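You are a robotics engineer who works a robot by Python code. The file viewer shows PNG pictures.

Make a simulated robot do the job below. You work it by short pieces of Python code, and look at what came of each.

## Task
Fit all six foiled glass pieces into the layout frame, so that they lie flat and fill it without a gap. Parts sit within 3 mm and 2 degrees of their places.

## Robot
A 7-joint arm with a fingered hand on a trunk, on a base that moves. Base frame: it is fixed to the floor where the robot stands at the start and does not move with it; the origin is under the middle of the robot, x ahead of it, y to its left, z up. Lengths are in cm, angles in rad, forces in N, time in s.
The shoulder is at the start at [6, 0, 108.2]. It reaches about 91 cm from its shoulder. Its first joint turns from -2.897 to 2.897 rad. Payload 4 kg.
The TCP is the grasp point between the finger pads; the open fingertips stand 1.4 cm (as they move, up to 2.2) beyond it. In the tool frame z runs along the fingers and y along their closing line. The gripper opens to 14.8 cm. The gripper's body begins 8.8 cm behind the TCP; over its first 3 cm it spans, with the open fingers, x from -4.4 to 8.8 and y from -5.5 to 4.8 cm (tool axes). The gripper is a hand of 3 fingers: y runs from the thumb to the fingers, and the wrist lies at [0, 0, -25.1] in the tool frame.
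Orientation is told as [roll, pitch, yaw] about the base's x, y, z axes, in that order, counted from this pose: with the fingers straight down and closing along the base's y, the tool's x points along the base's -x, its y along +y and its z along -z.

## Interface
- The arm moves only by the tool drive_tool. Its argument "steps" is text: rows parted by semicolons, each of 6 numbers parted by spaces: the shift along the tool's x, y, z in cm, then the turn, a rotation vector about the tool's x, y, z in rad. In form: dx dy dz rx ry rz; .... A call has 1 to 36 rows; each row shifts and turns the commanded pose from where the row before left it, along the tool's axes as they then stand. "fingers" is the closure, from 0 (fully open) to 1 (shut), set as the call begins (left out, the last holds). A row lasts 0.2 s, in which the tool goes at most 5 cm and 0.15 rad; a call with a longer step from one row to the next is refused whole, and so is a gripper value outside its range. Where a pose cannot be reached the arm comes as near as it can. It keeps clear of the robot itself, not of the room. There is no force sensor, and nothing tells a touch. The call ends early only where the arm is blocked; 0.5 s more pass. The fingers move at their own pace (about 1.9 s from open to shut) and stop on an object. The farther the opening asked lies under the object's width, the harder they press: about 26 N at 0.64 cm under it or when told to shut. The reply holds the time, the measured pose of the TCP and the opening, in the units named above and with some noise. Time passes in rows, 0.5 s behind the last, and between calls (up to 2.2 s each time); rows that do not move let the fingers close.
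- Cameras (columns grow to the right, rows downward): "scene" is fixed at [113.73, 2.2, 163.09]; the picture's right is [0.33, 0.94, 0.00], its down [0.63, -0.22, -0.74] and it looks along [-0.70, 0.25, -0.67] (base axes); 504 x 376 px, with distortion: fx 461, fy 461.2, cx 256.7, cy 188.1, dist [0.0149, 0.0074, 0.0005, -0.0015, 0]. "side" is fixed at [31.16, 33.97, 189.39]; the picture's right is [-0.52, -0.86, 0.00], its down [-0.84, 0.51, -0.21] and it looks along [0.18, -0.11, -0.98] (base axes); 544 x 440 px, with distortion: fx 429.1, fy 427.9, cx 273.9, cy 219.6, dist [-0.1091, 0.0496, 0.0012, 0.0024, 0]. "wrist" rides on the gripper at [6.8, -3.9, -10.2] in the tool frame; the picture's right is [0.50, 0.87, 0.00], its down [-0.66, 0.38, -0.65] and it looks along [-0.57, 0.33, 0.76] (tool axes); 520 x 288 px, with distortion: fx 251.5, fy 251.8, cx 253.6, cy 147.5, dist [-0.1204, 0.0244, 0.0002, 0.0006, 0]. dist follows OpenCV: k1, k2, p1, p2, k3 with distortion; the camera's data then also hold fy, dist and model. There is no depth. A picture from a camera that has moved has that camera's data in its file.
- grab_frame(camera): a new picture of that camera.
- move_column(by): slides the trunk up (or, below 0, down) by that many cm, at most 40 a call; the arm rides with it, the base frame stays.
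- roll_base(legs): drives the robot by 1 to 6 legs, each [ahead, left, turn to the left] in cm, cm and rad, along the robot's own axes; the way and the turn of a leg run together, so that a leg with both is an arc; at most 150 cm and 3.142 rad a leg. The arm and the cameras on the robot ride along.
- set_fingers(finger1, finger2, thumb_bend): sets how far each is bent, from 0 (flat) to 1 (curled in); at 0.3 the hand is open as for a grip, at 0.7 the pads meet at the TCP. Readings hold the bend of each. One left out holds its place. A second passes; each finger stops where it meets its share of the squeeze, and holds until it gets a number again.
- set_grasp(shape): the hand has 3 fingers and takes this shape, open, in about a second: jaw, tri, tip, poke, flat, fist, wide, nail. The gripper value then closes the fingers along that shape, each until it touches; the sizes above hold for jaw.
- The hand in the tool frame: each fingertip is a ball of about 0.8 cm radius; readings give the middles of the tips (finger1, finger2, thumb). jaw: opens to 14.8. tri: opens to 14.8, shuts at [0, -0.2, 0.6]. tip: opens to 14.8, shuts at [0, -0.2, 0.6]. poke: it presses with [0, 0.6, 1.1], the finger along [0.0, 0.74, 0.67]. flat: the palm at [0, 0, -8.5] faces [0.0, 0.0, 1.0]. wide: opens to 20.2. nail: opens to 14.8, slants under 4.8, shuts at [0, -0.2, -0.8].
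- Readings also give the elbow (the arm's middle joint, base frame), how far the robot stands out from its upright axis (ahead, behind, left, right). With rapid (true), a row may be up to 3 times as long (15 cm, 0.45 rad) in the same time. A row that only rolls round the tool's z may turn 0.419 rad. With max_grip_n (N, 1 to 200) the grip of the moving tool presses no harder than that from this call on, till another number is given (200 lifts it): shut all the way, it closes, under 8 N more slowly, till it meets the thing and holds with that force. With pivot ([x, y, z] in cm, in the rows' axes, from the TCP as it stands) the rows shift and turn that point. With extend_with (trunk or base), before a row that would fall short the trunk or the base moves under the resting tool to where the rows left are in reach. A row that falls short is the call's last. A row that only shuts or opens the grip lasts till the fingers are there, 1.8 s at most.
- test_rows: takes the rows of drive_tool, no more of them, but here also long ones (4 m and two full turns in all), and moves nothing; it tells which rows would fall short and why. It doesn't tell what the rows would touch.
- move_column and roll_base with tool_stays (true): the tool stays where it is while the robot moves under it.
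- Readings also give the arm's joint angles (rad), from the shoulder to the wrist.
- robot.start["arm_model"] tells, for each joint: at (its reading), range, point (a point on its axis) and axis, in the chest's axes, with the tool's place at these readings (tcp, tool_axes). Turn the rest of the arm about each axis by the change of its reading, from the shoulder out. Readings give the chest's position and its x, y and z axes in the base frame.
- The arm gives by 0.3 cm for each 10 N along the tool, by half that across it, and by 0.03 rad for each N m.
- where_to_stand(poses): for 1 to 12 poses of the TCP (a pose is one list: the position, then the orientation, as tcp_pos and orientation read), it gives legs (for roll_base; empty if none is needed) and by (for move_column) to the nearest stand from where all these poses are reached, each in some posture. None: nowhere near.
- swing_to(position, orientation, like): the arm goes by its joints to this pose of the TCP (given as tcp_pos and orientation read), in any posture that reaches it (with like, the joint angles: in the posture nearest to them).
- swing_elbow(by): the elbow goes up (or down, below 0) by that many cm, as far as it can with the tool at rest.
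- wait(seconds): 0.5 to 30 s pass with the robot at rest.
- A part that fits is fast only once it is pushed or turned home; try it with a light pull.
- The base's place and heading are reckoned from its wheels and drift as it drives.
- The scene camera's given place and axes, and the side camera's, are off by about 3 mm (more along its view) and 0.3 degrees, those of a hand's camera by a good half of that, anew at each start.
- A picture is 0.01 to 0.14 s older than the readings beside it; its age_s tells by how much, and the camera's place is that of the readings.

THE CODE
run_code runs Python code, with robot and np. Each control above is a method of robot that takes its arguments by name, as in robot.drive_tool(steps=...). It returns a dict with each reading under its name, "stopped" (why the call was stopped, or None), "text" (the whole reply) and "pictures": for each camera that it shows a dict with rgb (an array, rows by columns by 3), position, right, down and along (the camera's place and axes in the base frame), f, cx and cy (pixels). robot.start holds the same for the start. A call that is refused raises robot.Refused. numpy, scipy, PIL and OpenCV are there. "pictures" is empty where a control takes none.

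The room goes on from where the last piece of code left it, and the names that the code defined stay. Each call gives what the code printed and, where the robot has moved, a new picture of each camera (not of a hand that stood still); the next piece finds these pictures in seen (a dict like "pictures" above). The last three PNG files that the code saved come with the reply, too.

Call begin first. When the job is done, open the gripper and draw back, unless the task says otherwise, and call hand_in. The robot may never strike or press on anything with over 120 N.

Request:
begin()

```text
The code runs in /workdir/runs/start0.
time_s: 0.0
tcp_pos: [34.65, -7.91, 114.51]
orientation: [0.001, 0.0, 0.0]
width: 14.79
shape: jaw
bend: [0.3, 0.3, 0.3]
fingertips: [[7.06, 4.05, 0.54], [-7.07, 4.09, 0.6], [-0.02, -8.17, 0.67]]
joint angles: [0.147, -0.19, -0.106, 1.944, -0.021, 1.388, -1.817]
elbow: [3.1, 0.09, 141.94]
trunk travel left (down, up): [-51.7, 7.3]
robot x, y, heading: [-0.05, -0.32, -0.002]
stands out: [42.9, 28.5, 33.7, 26.1]
chest position: [-0.05, 0.05, 108.07]
chest axes: [[1.0, 0.0, 0.0], [0.0, 1.0, -0.0001], [0.0, 0.0001, 1.0]]
at 0 s; pictures: scene, wrist, side
```

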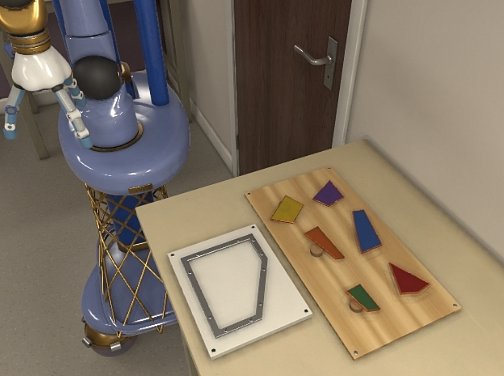

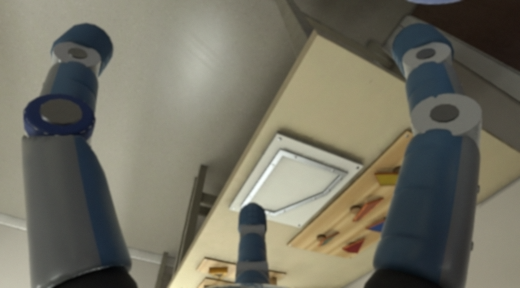

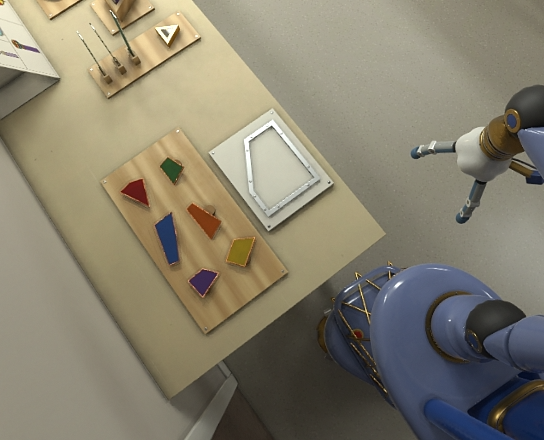

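```python
import numpy as np, cv2, os, json
from PIL import Image
print(os.getcwd(), os.listdir('.'))
s=robot.start
for k,v in s.items():
    if k!='pictures': print(k, v)
for n,p in s['pictures'].items():
    print(n,{k:(v if k!='rgb' else v.shape) for k,v in p.items()})
def up(img,box,f,name):
    x0,y0,x1,y1=box
    Image.fromarray(img[y0:y1,x0:x1]).resize(((x1-x0)*f,(y1-y0)*f),Image.BICUBIC).save(name)
up(s['pictures']['scene']['rgb'],(150,150,480,376),4,'a.png')
up(s['pictures']['side']['rgb'],(90,90,350,345),4,'b.png')
```

```text
/workdir/runs/start0 ['now.json', '.link', '.new', '.mark', '.shown', 'printed.txt', 'pics']
stopped None
text time_s: 0.0
tcp_pos: [34.65, -7.91, 114.51]
orientation: [0.001, 0.0, 0.0]
width: 14.79
shape: jaw
bend: [0.3, 0.3, 0.3]
fingertips: [[7.06, 4.05, 0.54], [-7.07, 4.09, 0.6], [-0.02, -8.17, 0.67]]
joint angles: [0.147, -0.19, -0.106, 1.944, -0.021, 1.388, -1.817]
elbow: [3.1, 0.09, 141.94]
trunk travel left (down, up): [-51.7, 7.3]
robot x, y, heading: [-0.05, -0.32, -0.002]
stands out: [42.9, 28.5, 33.7, 26.1]
chest position: [-0.05, 0.05, 108.07]
chest axes: [[1.0, 0.0, 0.0], [0.0, 1.0, -0.0001], [0.0, 0.0001, 1.0]]
time_s 0.0
tcp_pos [34.65, -7.91, 114.51]
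orientation [0.001, 0.0, 0.0]
width 14.79
shape jaw
bend [0.3, 0.3, 0.3]
fingertips [[7.06, 4.05, 0.54], [-7.07, 4.09, 0.6], [-0.02, -8.17, 0.67]]
joint angles [0.147, -0.19, -0.106, 1.944, -0.021, 1.388, -1.817]
elbow [3.1, 0.09, 141.94]
trunk travel left (down, up) [-51.7, 7.3]
robot x, y, heading [-0.05, -0.32, -0.002]
stands out [42.9, 28.5, 33.7, 26.1]
chest position [-0.05, 0.05, 108.07]
chest axes [[1.0, 0.0, 0.0], [0.0, 1.0, -0.0001], [0.0, 0.0001, 1.0]]
arm_model {'at': [0.14591, -0.19111, -0.10577, 1.94482, -0.02042, 1.38684, -1.81689], 'range': [[-2.86234, 2.86234], [-1.46608, 2.05949], [-2.56563, 2.56563], [0.03491, 2.56563], [-2.86234, 2.86234], [-2.00713, 2.00713], [-3.00197, 3.00197]], 'point': [[6.0, 0.0, -16.17], [6.0, -0.01, 0.02], [4.1, 0.27, 9.93], [3.15, 0.02, 33.76], [13.64, -2.69, 35.45], [34.61, -7.96, 31.43], [34.61, -7.96, 24.43]], 'axis': [[0.0, 0.0001, -1.0], [0.1454, 0.9894, 0.0], [-0.1879, 0.0276, 0.9818], [0.2472, 0.9688, 0.0201], [0.9535, -0.2395, -0.183], [0.2436, 0.9699, 0.0001], [-0.0001, 0.0001, -1.0]], 'slides': [False, False, False, False, False, False, False], 'tcp': [34.61, -7.96, 6.36], 'tool_axes': [[-1.0, 0.0, 0.0001], [0.0, 1.0, 0.0001], [-0.0001, 0.0001, -1.0]]}
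scene {'position': array([113.73,   2.2 , 163.09]), 'right': array([0.3335, 0.9428, 0.    ]), 'down': array([ 0.6348, -0.2245, -0.7393]), 'along': array([-0.697 ,  0.2465, -0.6734]), 'f': 461.0, 'cx': 256.7, 'cy': 188.1, 'fy': 461.2, 'dist': array([ 0.0149,  0.0074,  0.0005, -0.0015,  0.    ]), 'model': 'radial', 'age_s': 0.023, 'rgb': (376, 504, 3)}
wrist {'position': array([ 27.8 , -11.86, 124.7 ]), 'right': array([-5.004e-01,  8.658e-01, -7.000e-04]), 'down': array([0.6544, 0.3788, 0.6544]), 'along': array([ 0.5669,  0.327 , -0.7562]), 'f': 251.5, 'cx': 253.6, 'cy': 147.5, 'fy': 251.8, 'dist': array([-0.1204,  0.0244,  0.0002,  0.0006,  0.    ]), 'model': 'radial', 'age_s': 0.044, 'rgb': (288, 520, 3)}
side {'position': array([ 31.16,  33.97, 189.39]), 'right': array([-0.5164, -0.8564,  0.    ]), 'down': array([-0.8377,  0.5052, -0.2074]), 'along': array([ 0.1776, -0.1071, -0.9782]), 'f': 429.1, 'cx': 273.9, 'cy': 219.6, 'fy': 427.9, 'dist': array([-0.1091,  0.0496,  0.0012,  0.0024,  0.    ]), 'model': 'radial', 'age_s': 0.031, 'rgb': (440, 544, 3)}
at 0 s; pictures: a.png, b.png
```

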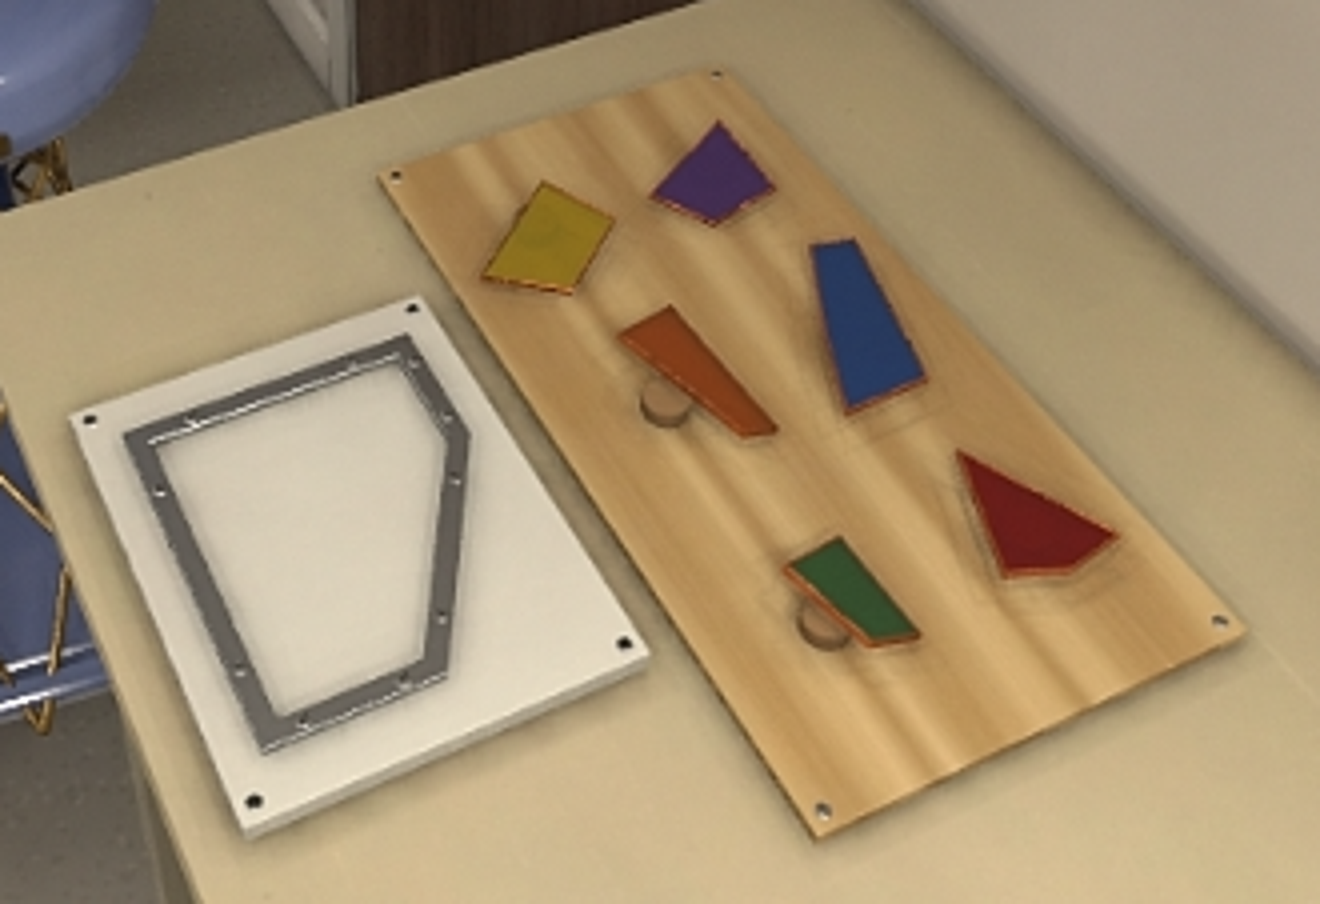

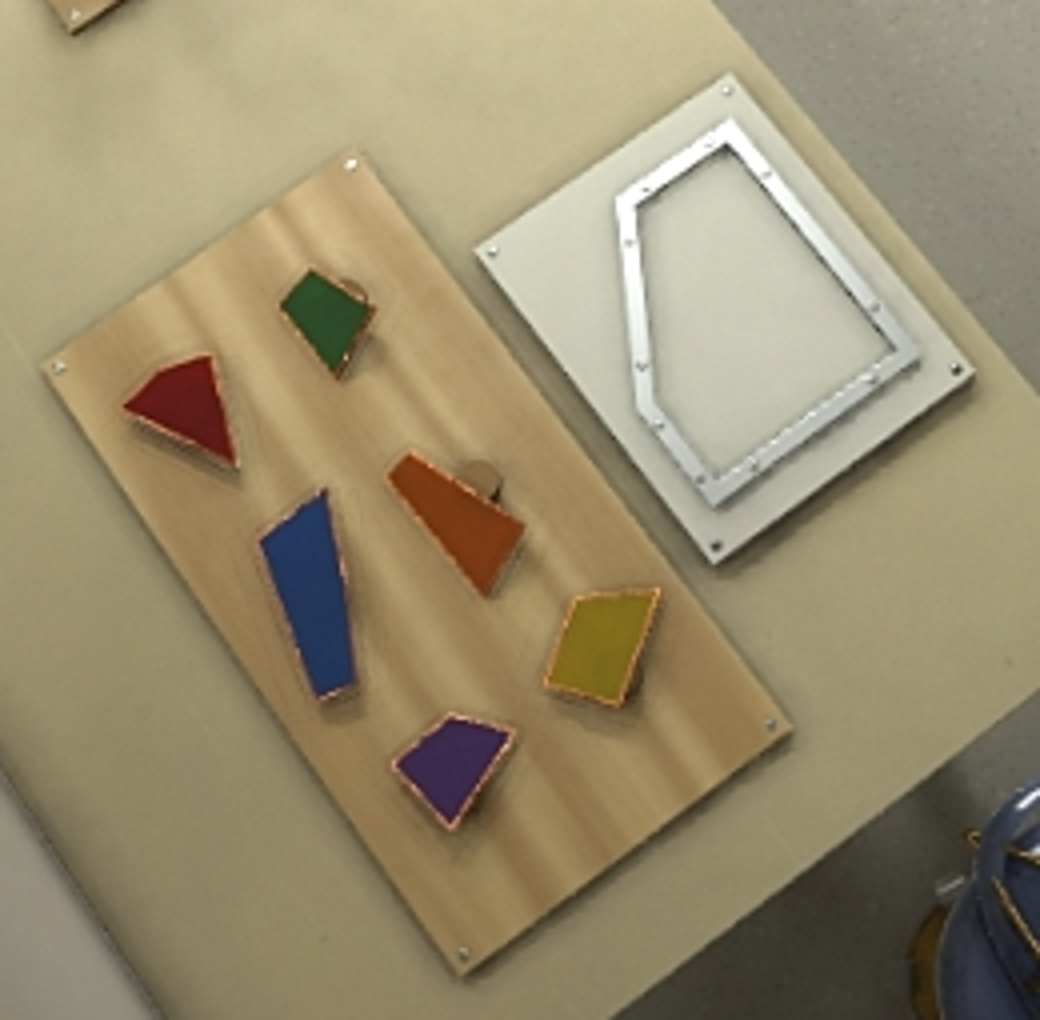

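```python
from scipy.spatial.transform import Rotation as Rot
from scipy.optimize import least_squares
def camR(p):
    R=np.array([p['right'],p['down'],p['along']],float)
    U,_,Vt=np.linalg.svd(R); return U@Vt
def K(p): return np.array([[p['f'],0,p['cx']],[0,p['fy'],p['cy']],[0,0,1]])
def proj(p,P):
    P=np.atleast_2d(np.array(P,float)); R=camR(p); Q=(P-p['position'])@R.T
    x=Q[:,0]/Q[:,2]; y=Q[:,1]/Q[:,2]; k1,k2,p1,p2,k3=p['dist']; r2=x*x+y*y
    f=1+k1*r2+k2*r2**2+k3*r2**3
    xd=x*f+2*p1*x*y+p2*(r2+2*x*x); yd=y*f+p1*(r2+2*y*y)+2*p2*x*y
    return np.c_[p['f']*xd+p['cx'],p['fy']*yd+p['cy']]
def ray(p,uv):
    uv=np.atleast_2d(np.array(uv,float))
    n=cv2.undistortPointsIter(uv.reshape(-1,1,2),K(p),np.array(p['dist'],float),None,None,(cv2.TERM_CRITERIA_COUNT|cv2.TERM_CRITERIA_EPS,50,1e-9)).reshape(-1,2)
    d=np.c_[n,np.ones(len(n))]@camR(p); return d/np.linalg.norm(d,axis=1)[:,None]
def onz(p,uv,z):
    d=ray(p,uv); t=(z-p['position'][2])/d[:,2]; return p['position']+d*t[:,None]
def tri(obs):
    A=np.zeros((3,3));b=np.zeros(3)
    for p,uv in obs:
        d=ray(p,uv)[0]; M=np.eye(3)-np.outer(d,d); A+=M; b+=M@p['position']
    X=np.linalg.solve(A,b)
    return X,[np.round(proj(p,X)[0]-uv,1) for p,uv in obs]
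S0=s['pictures']['scene']; D0=s['pictures']['side']
fa=lambda x,y:np.array([150+(x+.5)/4-.5,150+(y+.5)/4-.5]); fb=lambda x,y:np.array([90+(x+.5)/4-.5,90+(y+.5)/4-.5])
pairs={'wb1':((90,419),(956,370)),'wb2':((412,308),(716,546)),'wb3':((624,643),(492,251)),'wb4':((254,801),(727,90)),
'b1':((396,176),(770,725)),'b2':((717,75),(463,955)),'b3':((1219,622),(58,368)),'b4':((823,810),(351,164)),
'f1':((123,435),(920,358)),'f2':((408,335),(716,505)),'f3':((471,430),(638,412)),'f4':((447,674),(616,200)),'f5':((263,750),(731,118)),
'y1':((543,181),(624,707)),'y2':((615,217),(544,686)),'y3':((571,292),(574,594)),'y4':((481,279),(661,588)),
'p1':((719,120),(451,831)),'p2':((776,188),(391,765)),'p3':((713,225),(451,712)),'p4':((650,197),(517,731)),
'bl1':((810,245),(355,686)),'bl2':((856,237),(319,702)),'bl3':((928,378),(259,541)),'bl4':((846,413),(326,487)),
'r1':((957,450),(238,469)),'r2':((1118,535),(122,406)),'r3':((1072,571),(165,367)),'r4':((1003,577),(212,354)),
'o1':((618,334),(526,526)),'o2':((670,304),(487,598)),'o3':((778,429),(386,477)),'o4':((745,436),(410,451)),
'g1':((783,568),(376,308)),'g2':((839,535),(338,379)),'g3':((921,635),(279,307)),'g4':((868,642),(311,268)),
'pucko':((665,400),(479,481))}
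T0={}
for k,(a,b) in pairs.items():
    X,e=tri([(S0,fa(*a)),(D0,fb(*b))]); T0[k]=X; print(k,np.round(X,2),e)
```

```text
wb1 [50.46  6.42 89.  ] [array([1.4, 0.1]), array([ 1.1, -0.3])]
wb2 [48.58 24.6  88.94] [array([1.3, 0. ]), array([ 1.2, -0.2])]
wb3 [71.81 26.93 89.09] [array([ 1.6, -0. ]), array([ 1.2, -0.1])]
wb4 [73.64  8.78 89.08] [array([1.8, 0.1]), array([ 1.2, -0.3])]
b1 [37.82 27.35 88.48] [array([1.3, 0. ]), array([ 1.3, -0.3])]
b2 [35.56 49.47 88.38] [array([ 1.1, -0.1]), array([ 1.1, -0.2])]
b3 [79.62 54.01 88.41] [array([ 1.7, -0.2]), array([1.2, 0.1])]
b4 [81.91 31.78 88.58] [array([ 1.4, -0. ]), array([ 1., -0.])]
f1 [52.19  7.85 89.12] [array([1.8, 0.1]), array([ 1.4, -0.4])]
f2 [50.7  23.49 89.38] [array([0.7, 0. ]), array([ 0.6, -0.1])]
f3 [58.02 24.48 89.49] [array([1.2, 0. ]), array([ 1. , -0.2])]
f4 [70.69 18.64 89.24] [array([1.6, 0. ]), array([ 1.1, -0.2])]
f5 [71.68  9.71 89.49] [array([1.5, 0.1]), array([ 1. , -0.2])]
y1 [42.98 34.34 90.47] [array([ 0.5, -0. ]), array([ 0.5, -0.1])]
y2 [46.46 37.57 89.74] [array([ 1.2, -0. ]), array([ 1.2, -0.2])]
y3 [50.41 33.29 88.98] [array([ 1.5, -0. ]), array([ 1.4, -0.2])]
y4 [48.04 28.78 89.25] [array([1.1, 0. ]), array([ 1. , -0.2])]
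p1 [41.84 46.26 90.73] [array([ 1.1, -0.1]), array([ 1.2, -0.1])]
p2 [47.07 47.55 89.44] [array([ 1.3, -0.1]), array([ 1.3, -0.1])]
p3 [48.08 43.08 88.81] [array([ 1.3, -0.1]), array([ 1.3, -0.1])]
p4 [45.09 40.34 89.2 ] [array([ 0.9, -0. ]), array([ 0.9, -0.1])]
bl1 [52.14 47.07 89.71] [array([ 1.6, -0.1]), array([ 1.5, -0.1])]
bl2 [52.47 49.53 89.82] [array([ 0.6, -0.1]), array([ 0.6, -0. ])]
bl3 [62.84 48.05 89.7 ] [array([ 0.9, -0.1]), array([ 0.8, -0. ])]
bl4 [63.59 42.9  89.8 ] [array([ 1.4, -0.1]), array([ 1.2, -0.1])]
r1 [67.44 47.04 89.64] [array([ 1.3, -0.1]), array([ 1., -0.])]
r2 [74.64 51.4  89.9 ] [array([ 1.2, -0.1]), array([0.9, 0. ])]
r3 [75.58 48.09 89.79] [array([ 0.6, -0. ]), array([0.5, 0. ])]
r4 [74.76 45.06 89.65] [array([ 1.5, -0.1]), array([ 1.1, -0. ])]
o1 [55.18 33.79 90.34] [array([ 1.1, -0. ]), array([ 0.9, -0.1])]
o2 [52.93 37.98 88.9 ] [array([ 0.9, -0. ]), array([ 0.8, -0.1])]
o3 [62.62 39.61 88.73] [array([ 1.1, -0.1]), array([ 0.9, -0.1])]
o4 [63.02 37.48 89.5 ] [array([ 1.4, -0.1]), array([ 1.1, -0.1])]
g1 [71.58 34.94 90.86] [array([ 1.4, -0.1]), array([ 1. , -0.1])]
g2 [69.59 39.22 88.88] [array([ 0.9, -0. ]), array([ 0.7, -0. ])]
g3 [75.74 40.19 88.69] [array([ 1.1, -0.1]), array([ 0.8, -0. ])]
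g4 [76.15 37.06 90.32] [array([ 2.1, -0.1]), array([ 1.5, -0.1])]
pucko [59.31 34.79 89.21] [array([ 1.4, -0. ]), array([ 1.2, -0.1])]
at 0 s; pictures: none, as the robot has not moved
```

```python
def ortho(p,x0,x1,y0,y1,z,res=20,grid=None,interp=cv2.INTER_CUBIC):
    # image: columns = +x, rows = -y (y up)
    xs=x0+(np.arange(int((x1-x0)*res))+.5)/res; ys=y1-(np.arange(int((y1-y0)*res))+.5)/res
    X,Y=np.meshgrid(xs,ys); Z=z(X,Y) if callable(z) else np.full(X.shape,z)
    P=np.c_[X.ravel(),Y.ravel(),Z.ravel()]
    uv=proj(p,P).astype(np.float32)
    Q=(P-p['position'])@camR(p).T
    bad=(Q[:,2]<=0)|(np.hypot(Q[:,0],Q[:,1])/np.abs(Q[:,2])>1.6); uv[bad]=-100
    im=cv2.remap(p['rgb'],uv[:,0].reshape(X.shape),uv[:,1].reshape(X.shape),interp)
    if grid:
        im=im.copy()
        for gx in np.arange(np.ceil(x0/grid)*grid,x1,grid):
            c=int((gx-x0)*res); cv2.line(im,(c,0),(c,8),(255,0,0),1); cv2.putText(im,'%g'%gx,(c+2,20),0,0.4,(255,0,0),1)
            for gy in np.arange(np.ceil(y0/grid)*grid,y1,grid):
                r=int((y1-gy)*res); cv2.drawMarker(im,(c,r),(255,0,0),cv2.MARKER_CROSS,5,1)
        for gy in np.arange(np.ceil(y0/grid)*grid,y1,grid):
            r=int((y1-gy)*res); cv2.putText(im,'%g'%gy,(2,r-2),0,0.4,(255,0,0),1)
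    return im
def save(im,n): Image.fromarray(im).save(n)
save(ortho(D0,-30,140,-50,80,88,7,10),'a.png')
save(ortho(S0,-30,140,-50,80,88,7,10),'b.png')
print(tri([(S0,np.array([137,208.])),(D0,np.array([386,234.]))]))
print(tri([(S0,np.array([362,139.])),(D0,np.array([171,398.]))]))
poses=[[x,y,z,0,0,yaw] for (x,y,z) in [(45,33,90),(45,45,90),(73,48,90),(73,37,90),(55,12,90),(68,14,90)] for yaw in (0,1.57)]
print(robot.where_to_stand(poses=poses))
```

```text
(array([32.58058838,  1.38978391, 87.41230079]), [array([-0.1, -0. ]), array([-0.1,  0. ])])
(array([26.03178369, 64.33142318, 87.31209856]), [array([ 0.8, -0.1]), array([ 0.9, -0.1])])
{'stopped': None, 'text': 'legs: [[67.5, -7.5, 0.0], [0.0, 0.0, 1.047]]\nby: -20.0', 'legs': [[67.5, -7.5, 0.0], [0.0, 0.0, 1.047]], 'by': -20.0, 'pictures': {}}
at 0 s; pictures: scene, wrist, side, a.png, b.png
```

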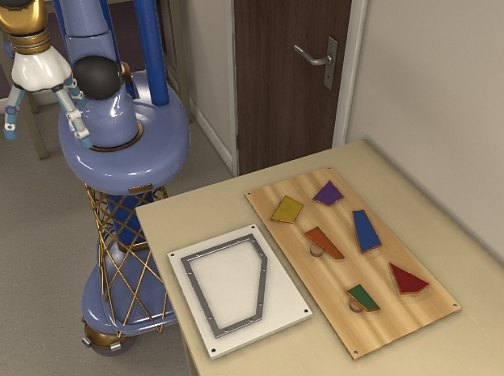

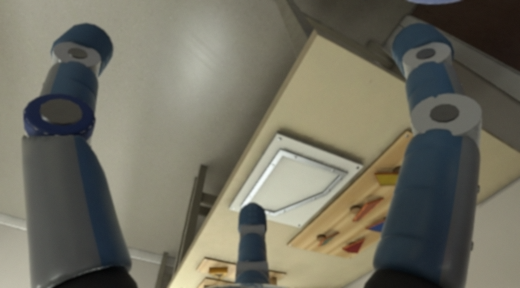

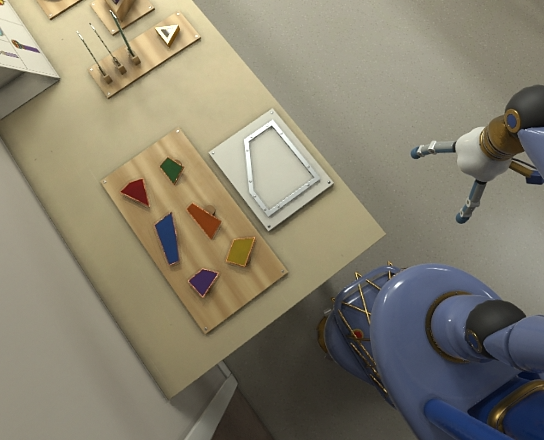

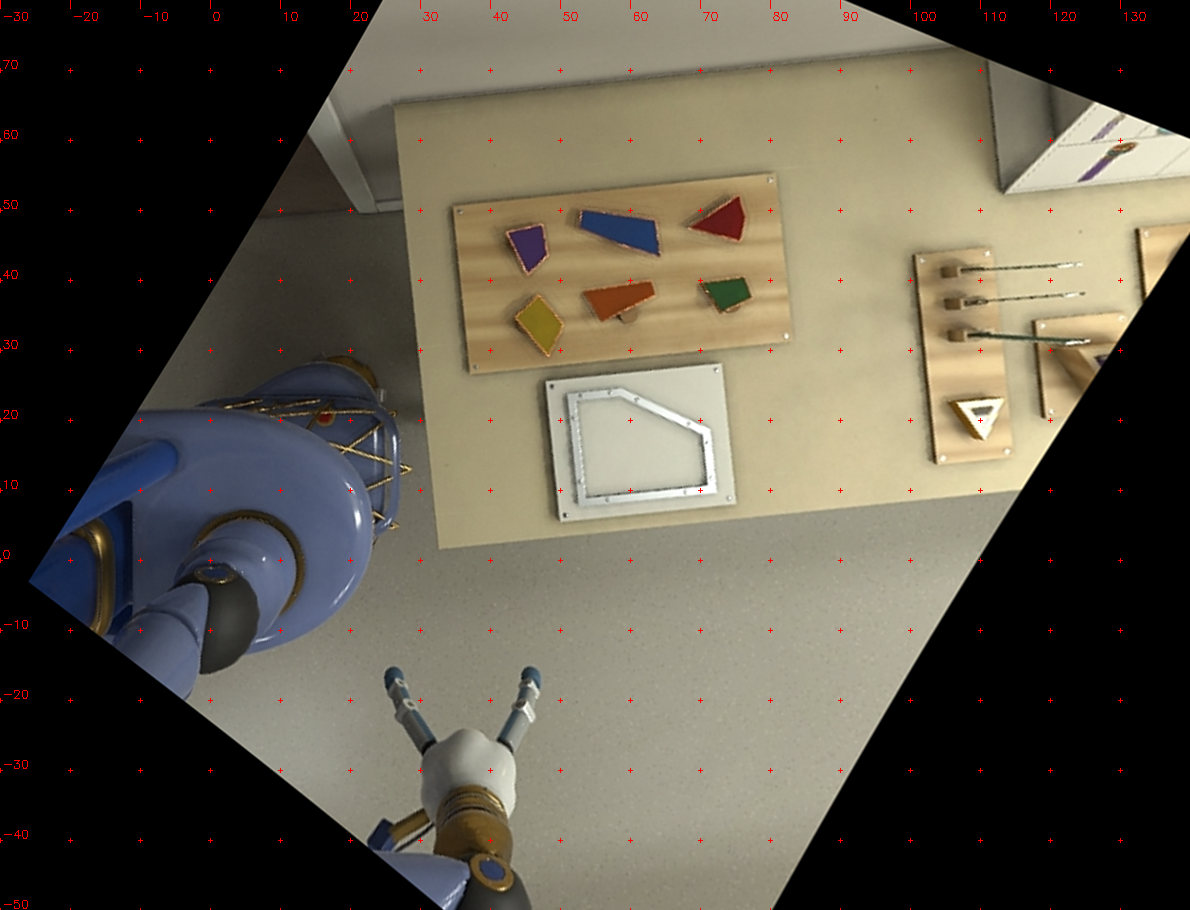

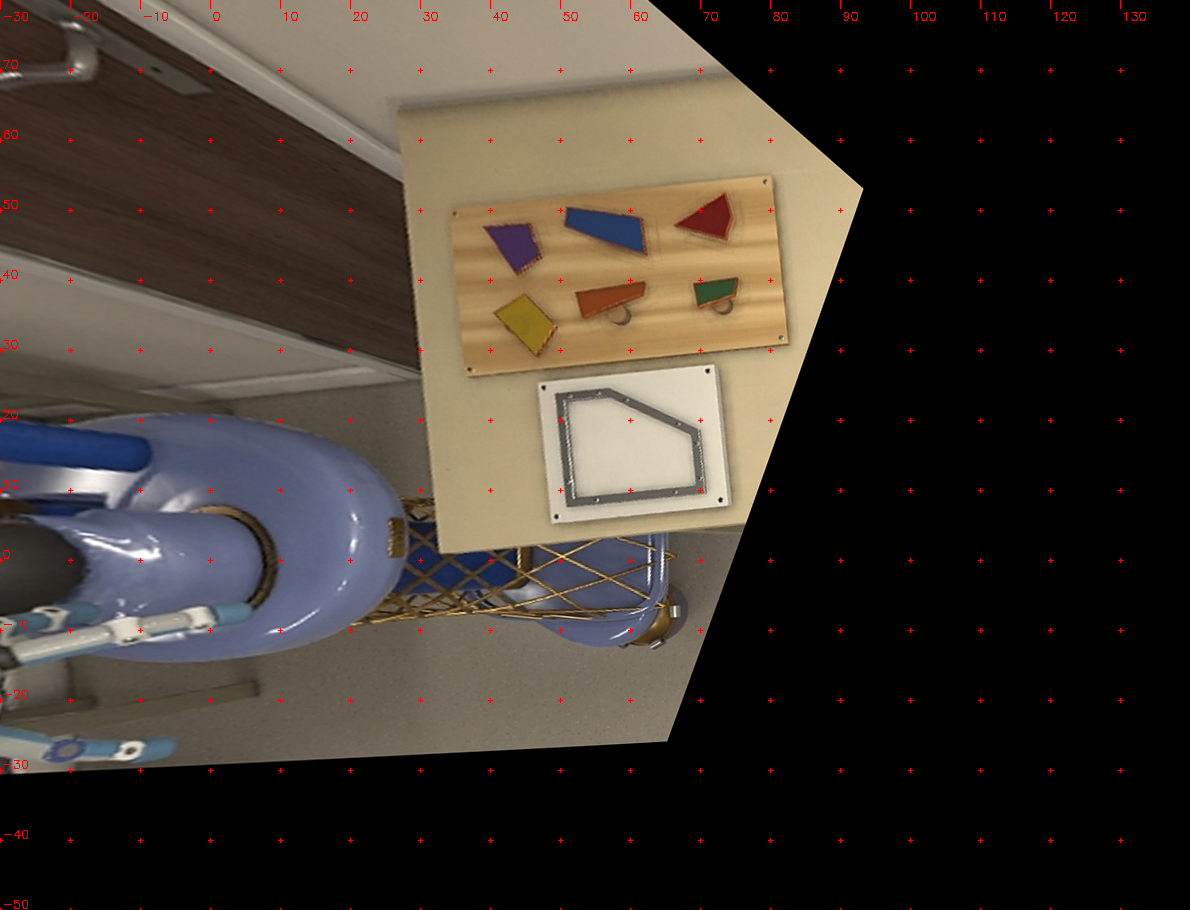

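```python
save(ortho(D0,-60,180,-130,60,0,4,20),'a.png')
up(seen['wrist']['rgb'],(0,0,520,288),2,'b.png')
up(seen['scene']['rgb'],(0,0,260,376),3,'c.png')
```

```text
at 0 s; pictures: a.png, b.png, c.png
```

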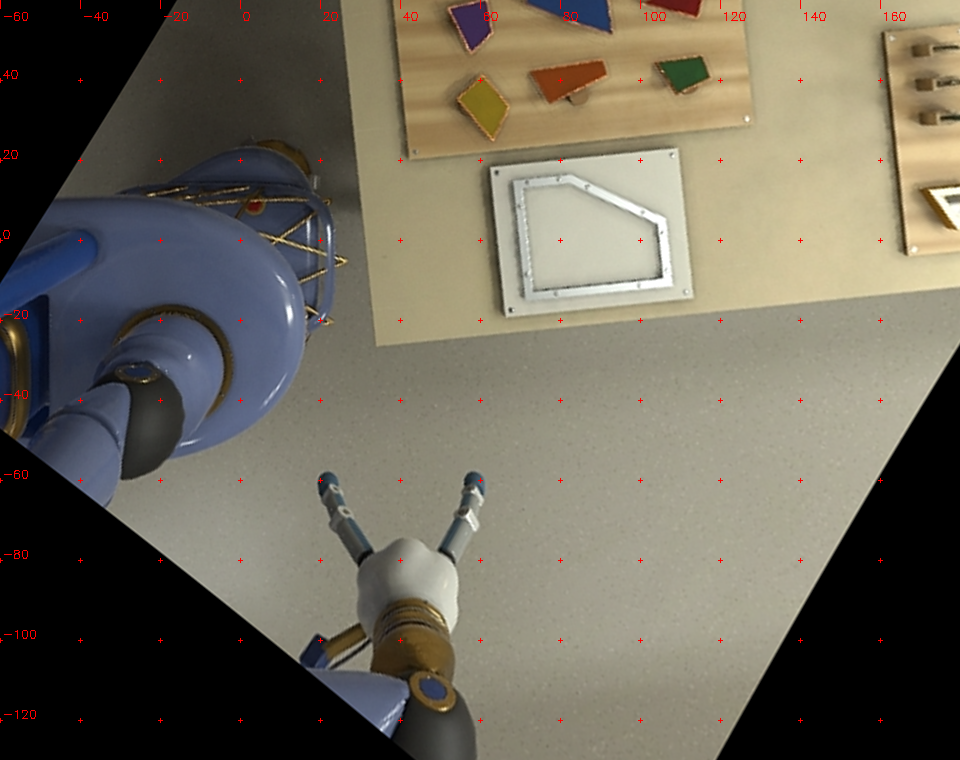

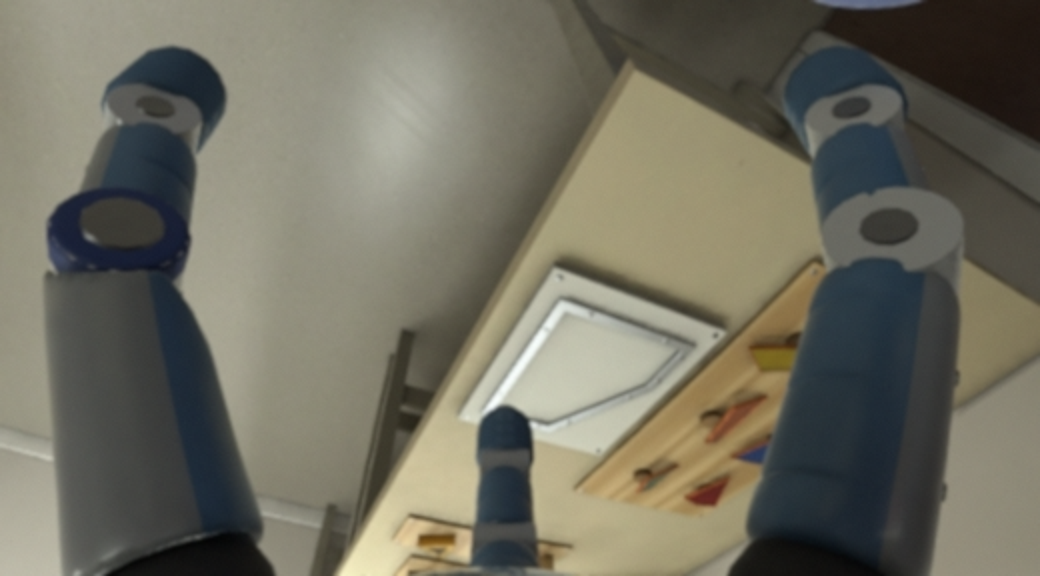

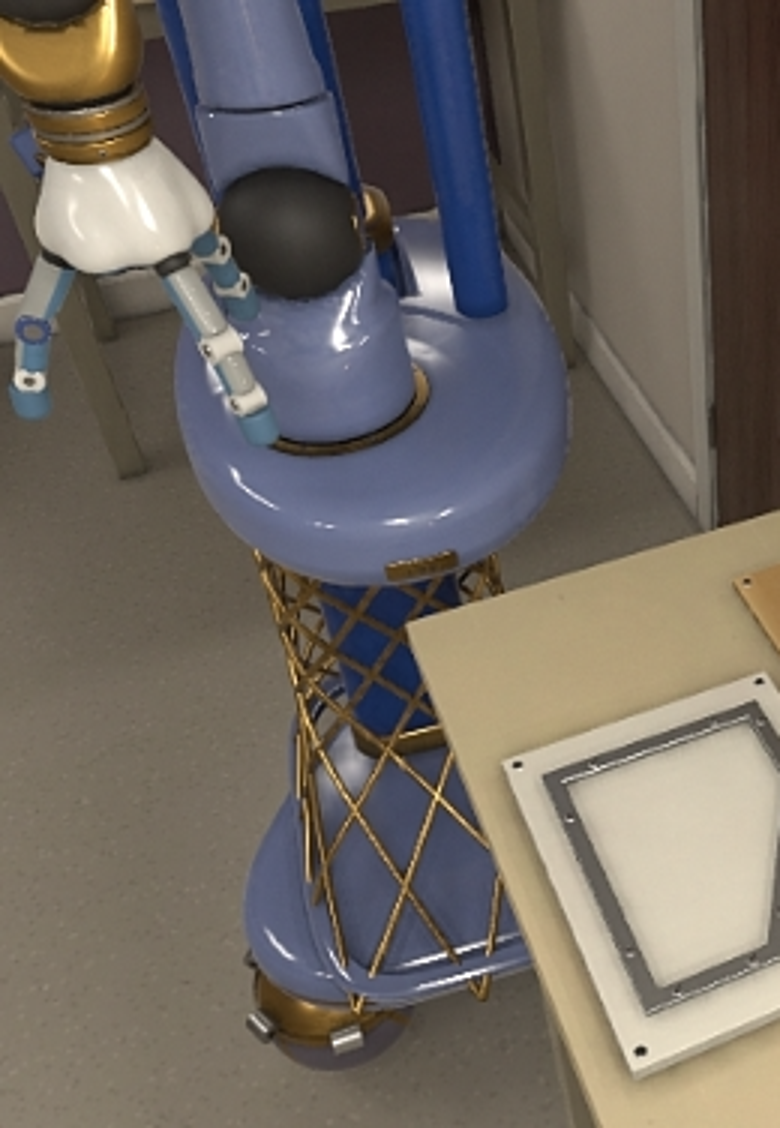

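```python
import time, pickle
def grab(cam,n=1):
    ps=[robot.grab_frame(camera=cam)['pictures'][cam] for _ in range(n)]
    p=dict(ps[-1]); p['rgb']=np.clip(np.mean([q['rgb'].astype(np.float32) for q in ps],0)+.5,0,255).astype(np.uint8)
    for k in ('position','right','down','along'): p[k]=np.mean([q[k] for q in ps],0)
    return p
t=time.time()
S1=grab('scene',5); D1=grab('side',5)
print(time.time()-t)
r=robot.roll_base(legs=[[0,-45,0],[67,0,0],[0,0,np.radians(95.8)]])
print(r['text'])
```

```text
8.430376052856445
time_s: 11.5
tcp_pos: [70.9, -10.01, 114.67]
orientation: [0.001, 0.0, 1.635]
width: 14.79
shape: jaw
bend: [0.3, 0.3, 0.3]
fingertips: [[7.06, 4.05, 0.54], [-7.07, 4.09, 0.6], [-0.02, -8.17, 0.67]]
joint angles: [0.147, -0.19, -0.105, 1.944, -0.021, 1.388, -1.817]
elbow: [65.11, -42.2, 142.14]
trunk travel left (down, up): [-51.7, 7.3]
robot x, y, heading: [65.62, -45.0, 1.636]
stands out: [42.9, 32.5, 33.8, 29.6]
chest position: [65.36, -45.2, 108.19]
chest axes: [[-0.0652, 0.9979, 0.0], [-0.9979, -0.0652, -0.0001], [-0.0001, 0.0, 1.0]]
at 12 s; pictures: scene, wrist, side
```

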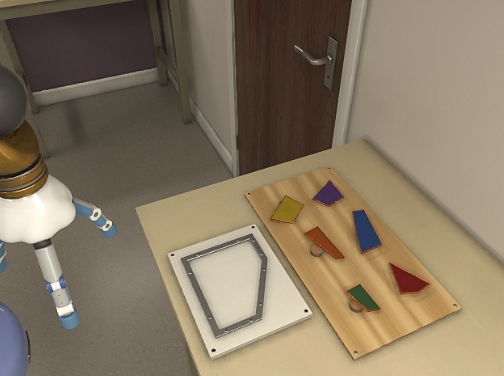

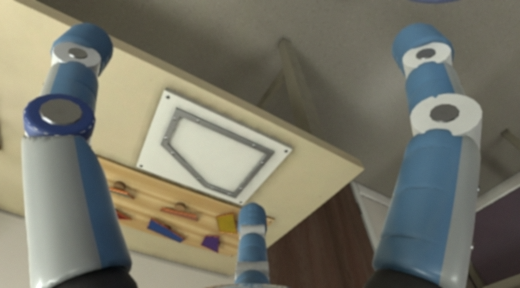

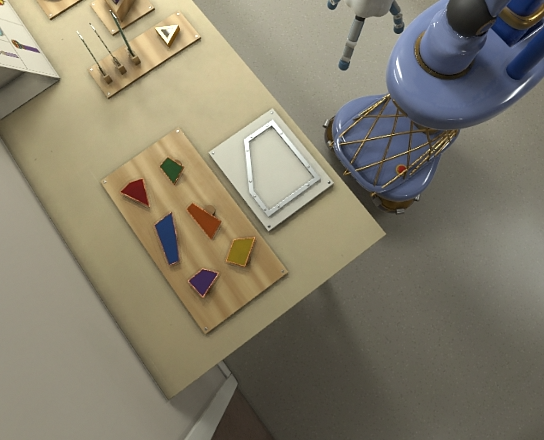

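```python
W=seen['wrist']
up(W['rgb'],(0,0,520,288),3,'a.png')
save(ortho(W,20,100,-10,60,89,12,10),'b.png')
print(onz(W,[285,40],0), onz(W,[364,169],87.4))
save(ortho(seen['side'],20,100,-60,30,85,10,10),'c.png')
```

```text
[[41.35174863  7.10270449  0.        ]] [[34.21766169  2.05138653 87.4       ]]
at 12 s; pictures: a.png, b.png, c.png
```

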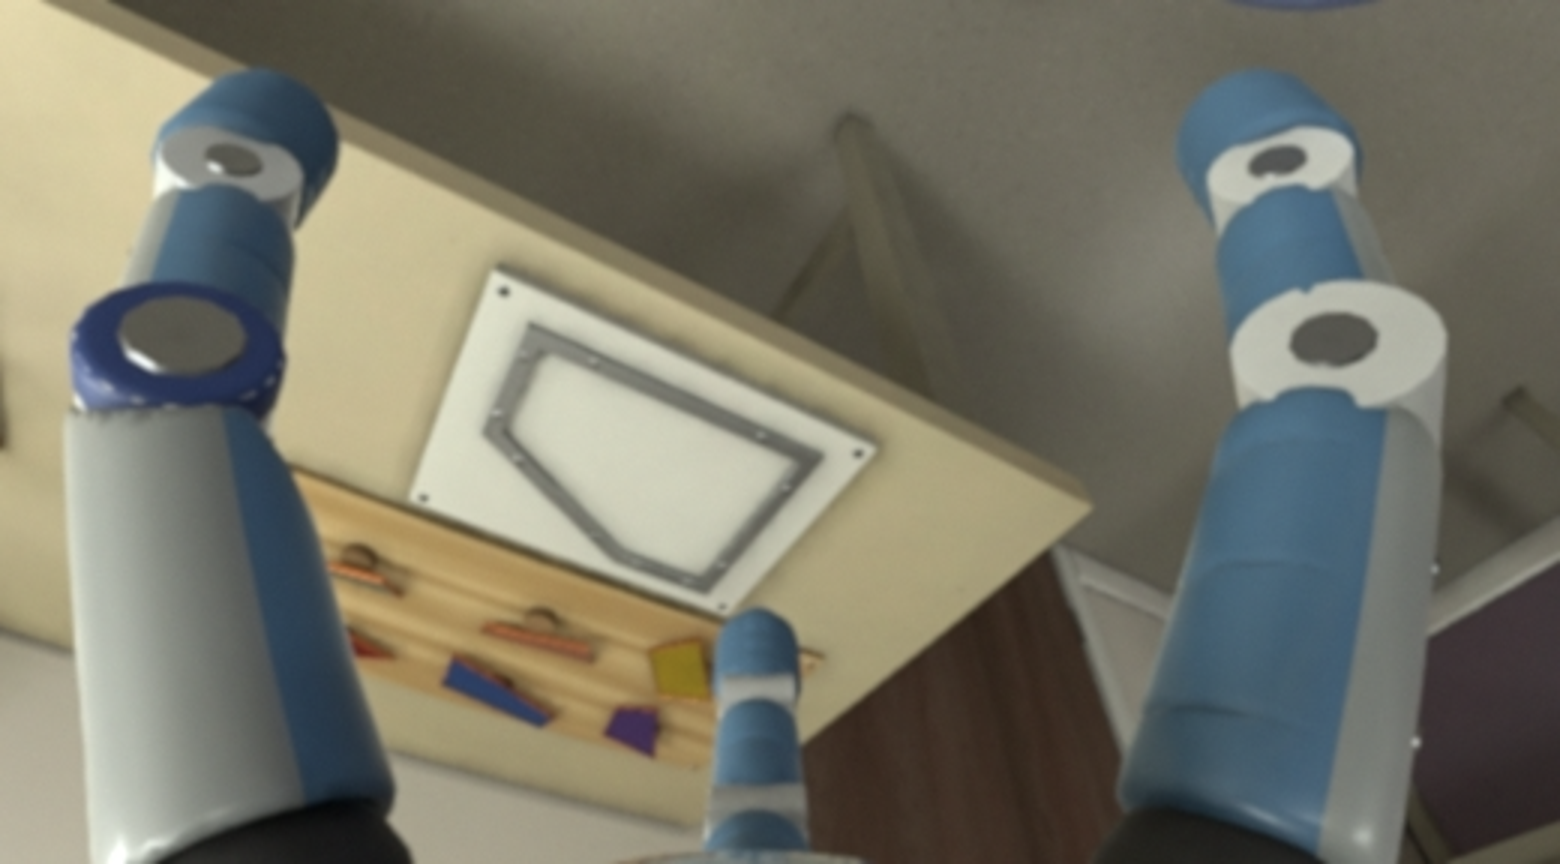

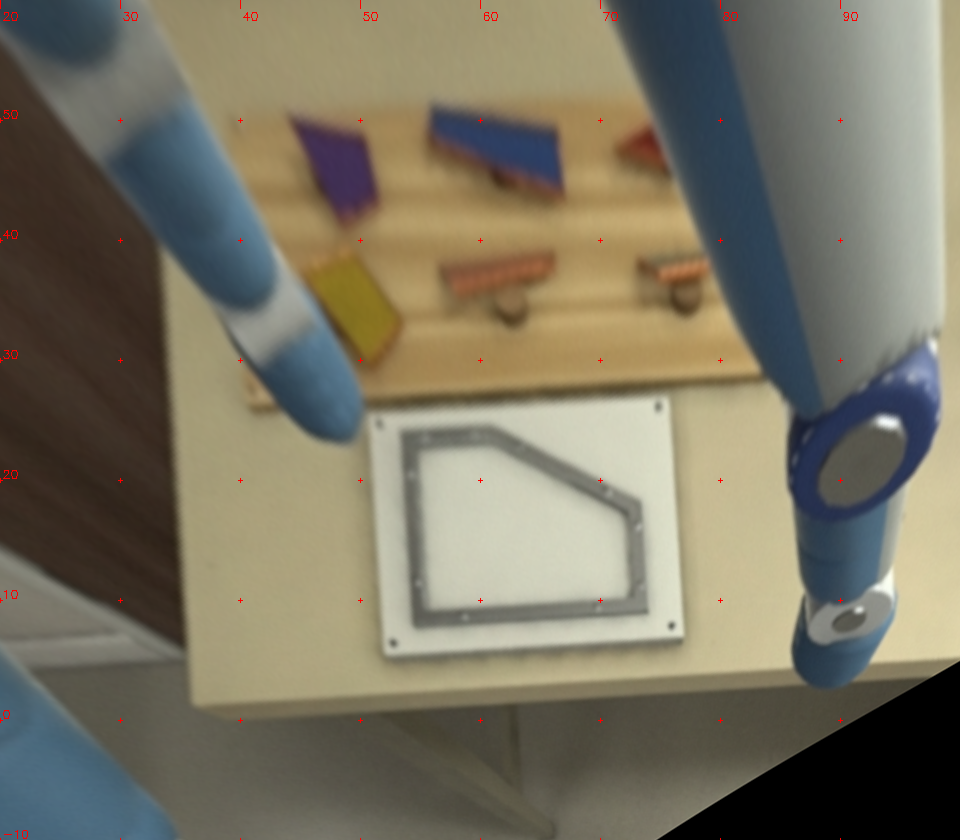

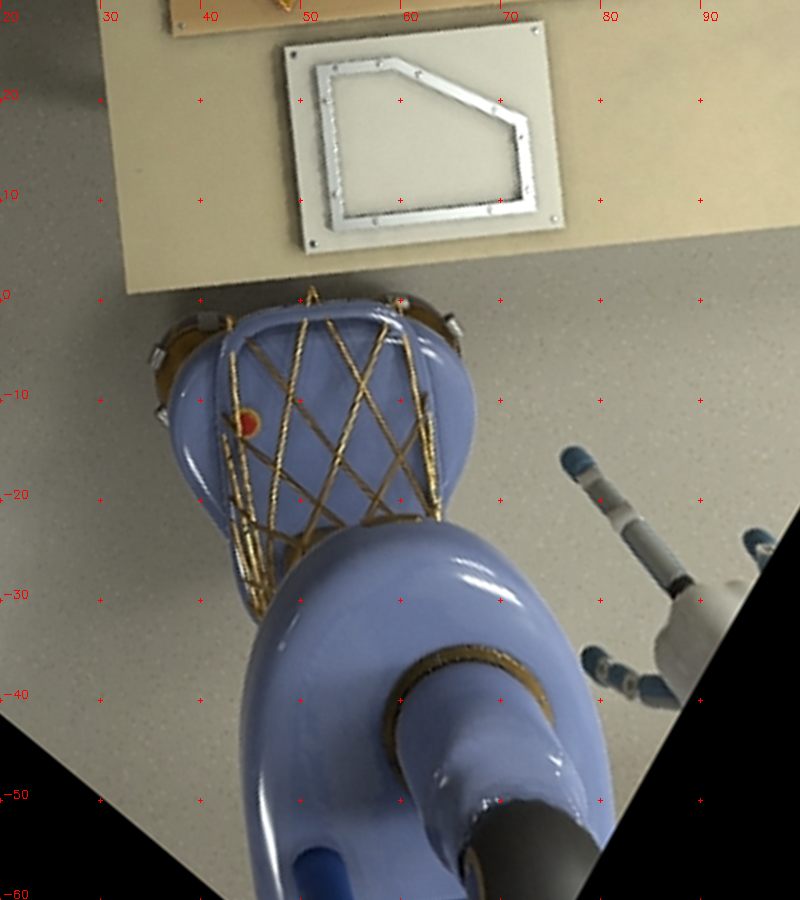

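```python
r=robot.roll_base(legs=[[21,-2.5,0]])
print(r['text'])
D=grab('side')
save(ortho(D,20,100,-40,30,86,12,10),'c.png')
```

```text
time_s: 13.5
tcp_pos: [72.17, 11.58, 114.63]
orientation: [0.001, 0.001, 1.635]
width: 14.79
shape: jaw
bend: [0.3, 0.3, 0.3]
fingertips: [[7.06, 4.05, 0.54], [-7.07, 4.09, 0.6], [-0.02, -8.17, 0.67]]
joint angles: [0.147, -0.19, -0.106, 1.944, -0.021, 1.388, -1.817]
elbow: [65.9, -20.67, 141.78]
trunk travel left (down, up): [-51.7, 7.3]
robot x, y, heading: [66.16, -23.38, 1.634]
stands out: [42.9, 34.0, 33.7, 27.8]
chest position: [66.37, -23.62, 108.21]
chest axes: [[-0.0652, 0.9979, -0.0003], [-0.9979, -0.0652, 0.0], [0.0, 0.0003, 1.0]]
at 13 s; pictures: scene, wrist, side, c.png
```

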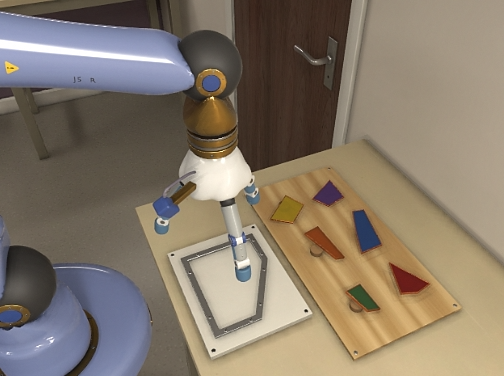

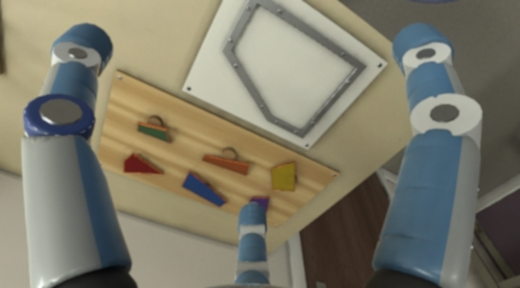

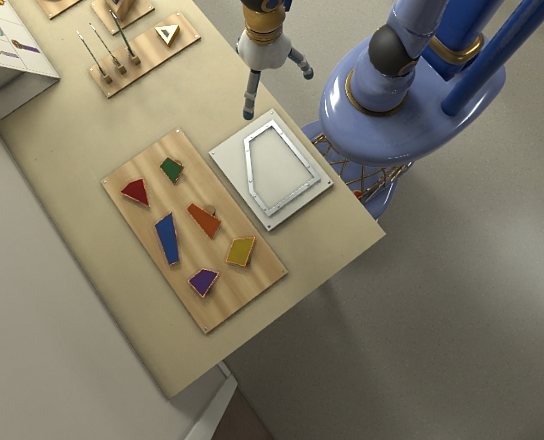

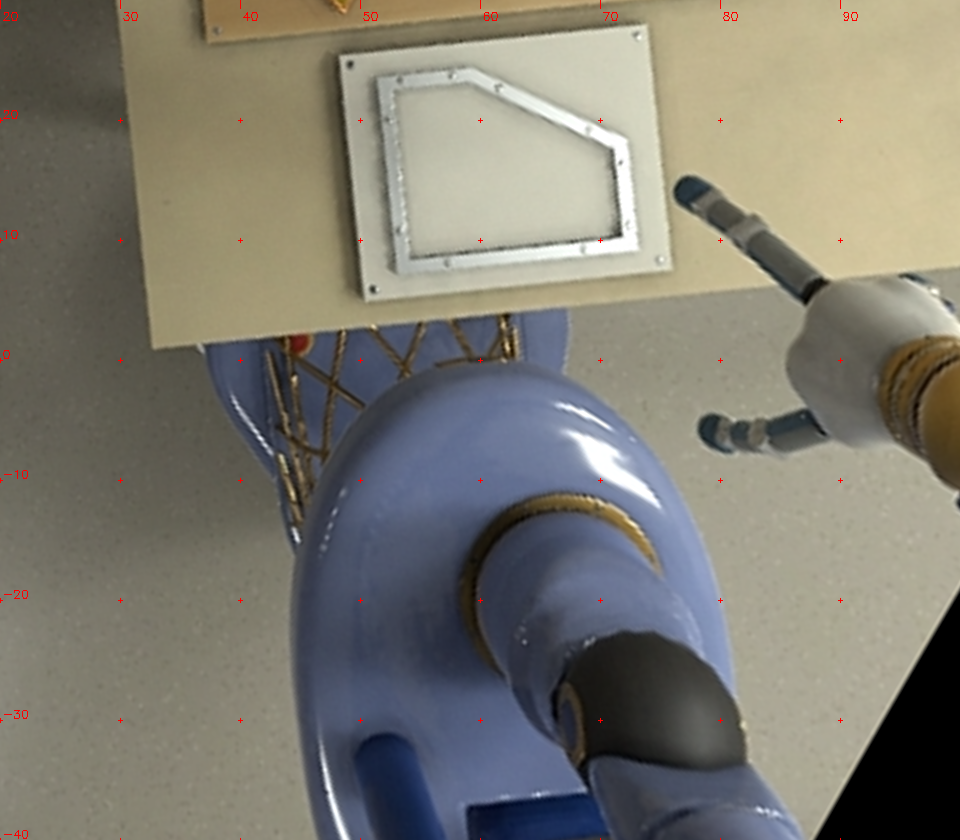

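```python
r=robot.roll_base(legs=[[2,0,0]])
print(r['text'])
R0=np.diag([-1.,1,-1])
def o2R(o): return Rot.from_euler('xyz',o).as_matrix()@R0
def R2o(R): return Rot.from_matrix(R@R0).as_euler('xyz')
last=r
def pose(r=None):
    r=r or last
    return np.array(r['tcp_pos'],float), o2R(r['orientation'])
def mkrows(p0,Ra,p1,Rb,step=3.0,astep=0.12,nmin=1):
    rv=Rot.from_matrix(Ra.T@Rb).as_rotvec()
    n=int(max(nmin,np.ceil(np.linalg.norm(p1-p0)/step),np.ceil(np.linalg.norm(rv)/astep)))
    rows=[];R=Ra.copy();dR=Rot.from_rotvec(rv/n).as_matrix()
    for i in range(n):
        rows.append(np.r_[R.T@((p1-p0)/n),rv/n]); R=R@dR
    return rows
def fmt(rows): return '; '.join(' '.join('%.5f'%v for v in r) for r in rows)
p,R=pose()
for tgt in [(61.3,47.5,90.5),(76,47,90.5),(48,45,90.5),(57,10,90.5)]:
    print(tgt,robot.test_rows(steps=fmt(mkrows(p,R,np.array(tgt),R,5)))['text'])
```

```text
time_s: 14.5
tcp_pos: [72.02, 13.56, 114.57]
orientation: [0.001, 0.0, 1.635]
width: 14.79
shape: jaw
bend: [0.3, 0.3, 0.3]
fingertips: [[7.06, 4.05, 0.54], [-7.07, 4.09, 0.6], [-0.02, -8.17, 0.67]]
joint angles: [0.147, -0.192, -0.106, 1.944, -0.021, 1.388, -1.817]
elbow: [66.02, -18.34, 142.03]
trunk travel left (down, up): [-51.7, 7.3]
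robot x, y, heading: [66.24, -21.36, 1.63]
stands out: [42.9, 32.3, 33.7, 27.9]
chest position: [66.25, -21.54, 108.17]
chest axes: [[-0.065, 0.9979, -0.0003], [-0.9979, -0.065, 0.0], [-0.0001, 0.0003, 1.0]]
(61.3, 47.5, 90.5) every row is in reach
fingertips at the last pose, as now bent (base frame): [[57.6, 40.1, 89.9], [56.7, 54.3, 89.9], [69.4, 48.0, 89.9]]
(76, 47, 90.5) every row is in reach
fingertips at the last pose, as now bent (base frame): [[72.2, 39.6, 89.9], [71.3, 53.8, 89.9], [84.1, 47.5, 89.9]]
(48, 45, 90.5) every row is in reach
fingertips at the last pose, as now bent (base frame): [[44.3, 37.6, 89.9], [43.4, 51.8, 89.9], [56.1, 45.5, 89.9]]
(57, 10, 90.5) every row is in reach
fingertips at the last pose, as now bent (base frame): [[53.3, 2.6, 89.9], [52.4, 16.8, 89.9], [65.1, 10.5, 89.9]]
at 15 s; pictures: scene, wrist, side
```

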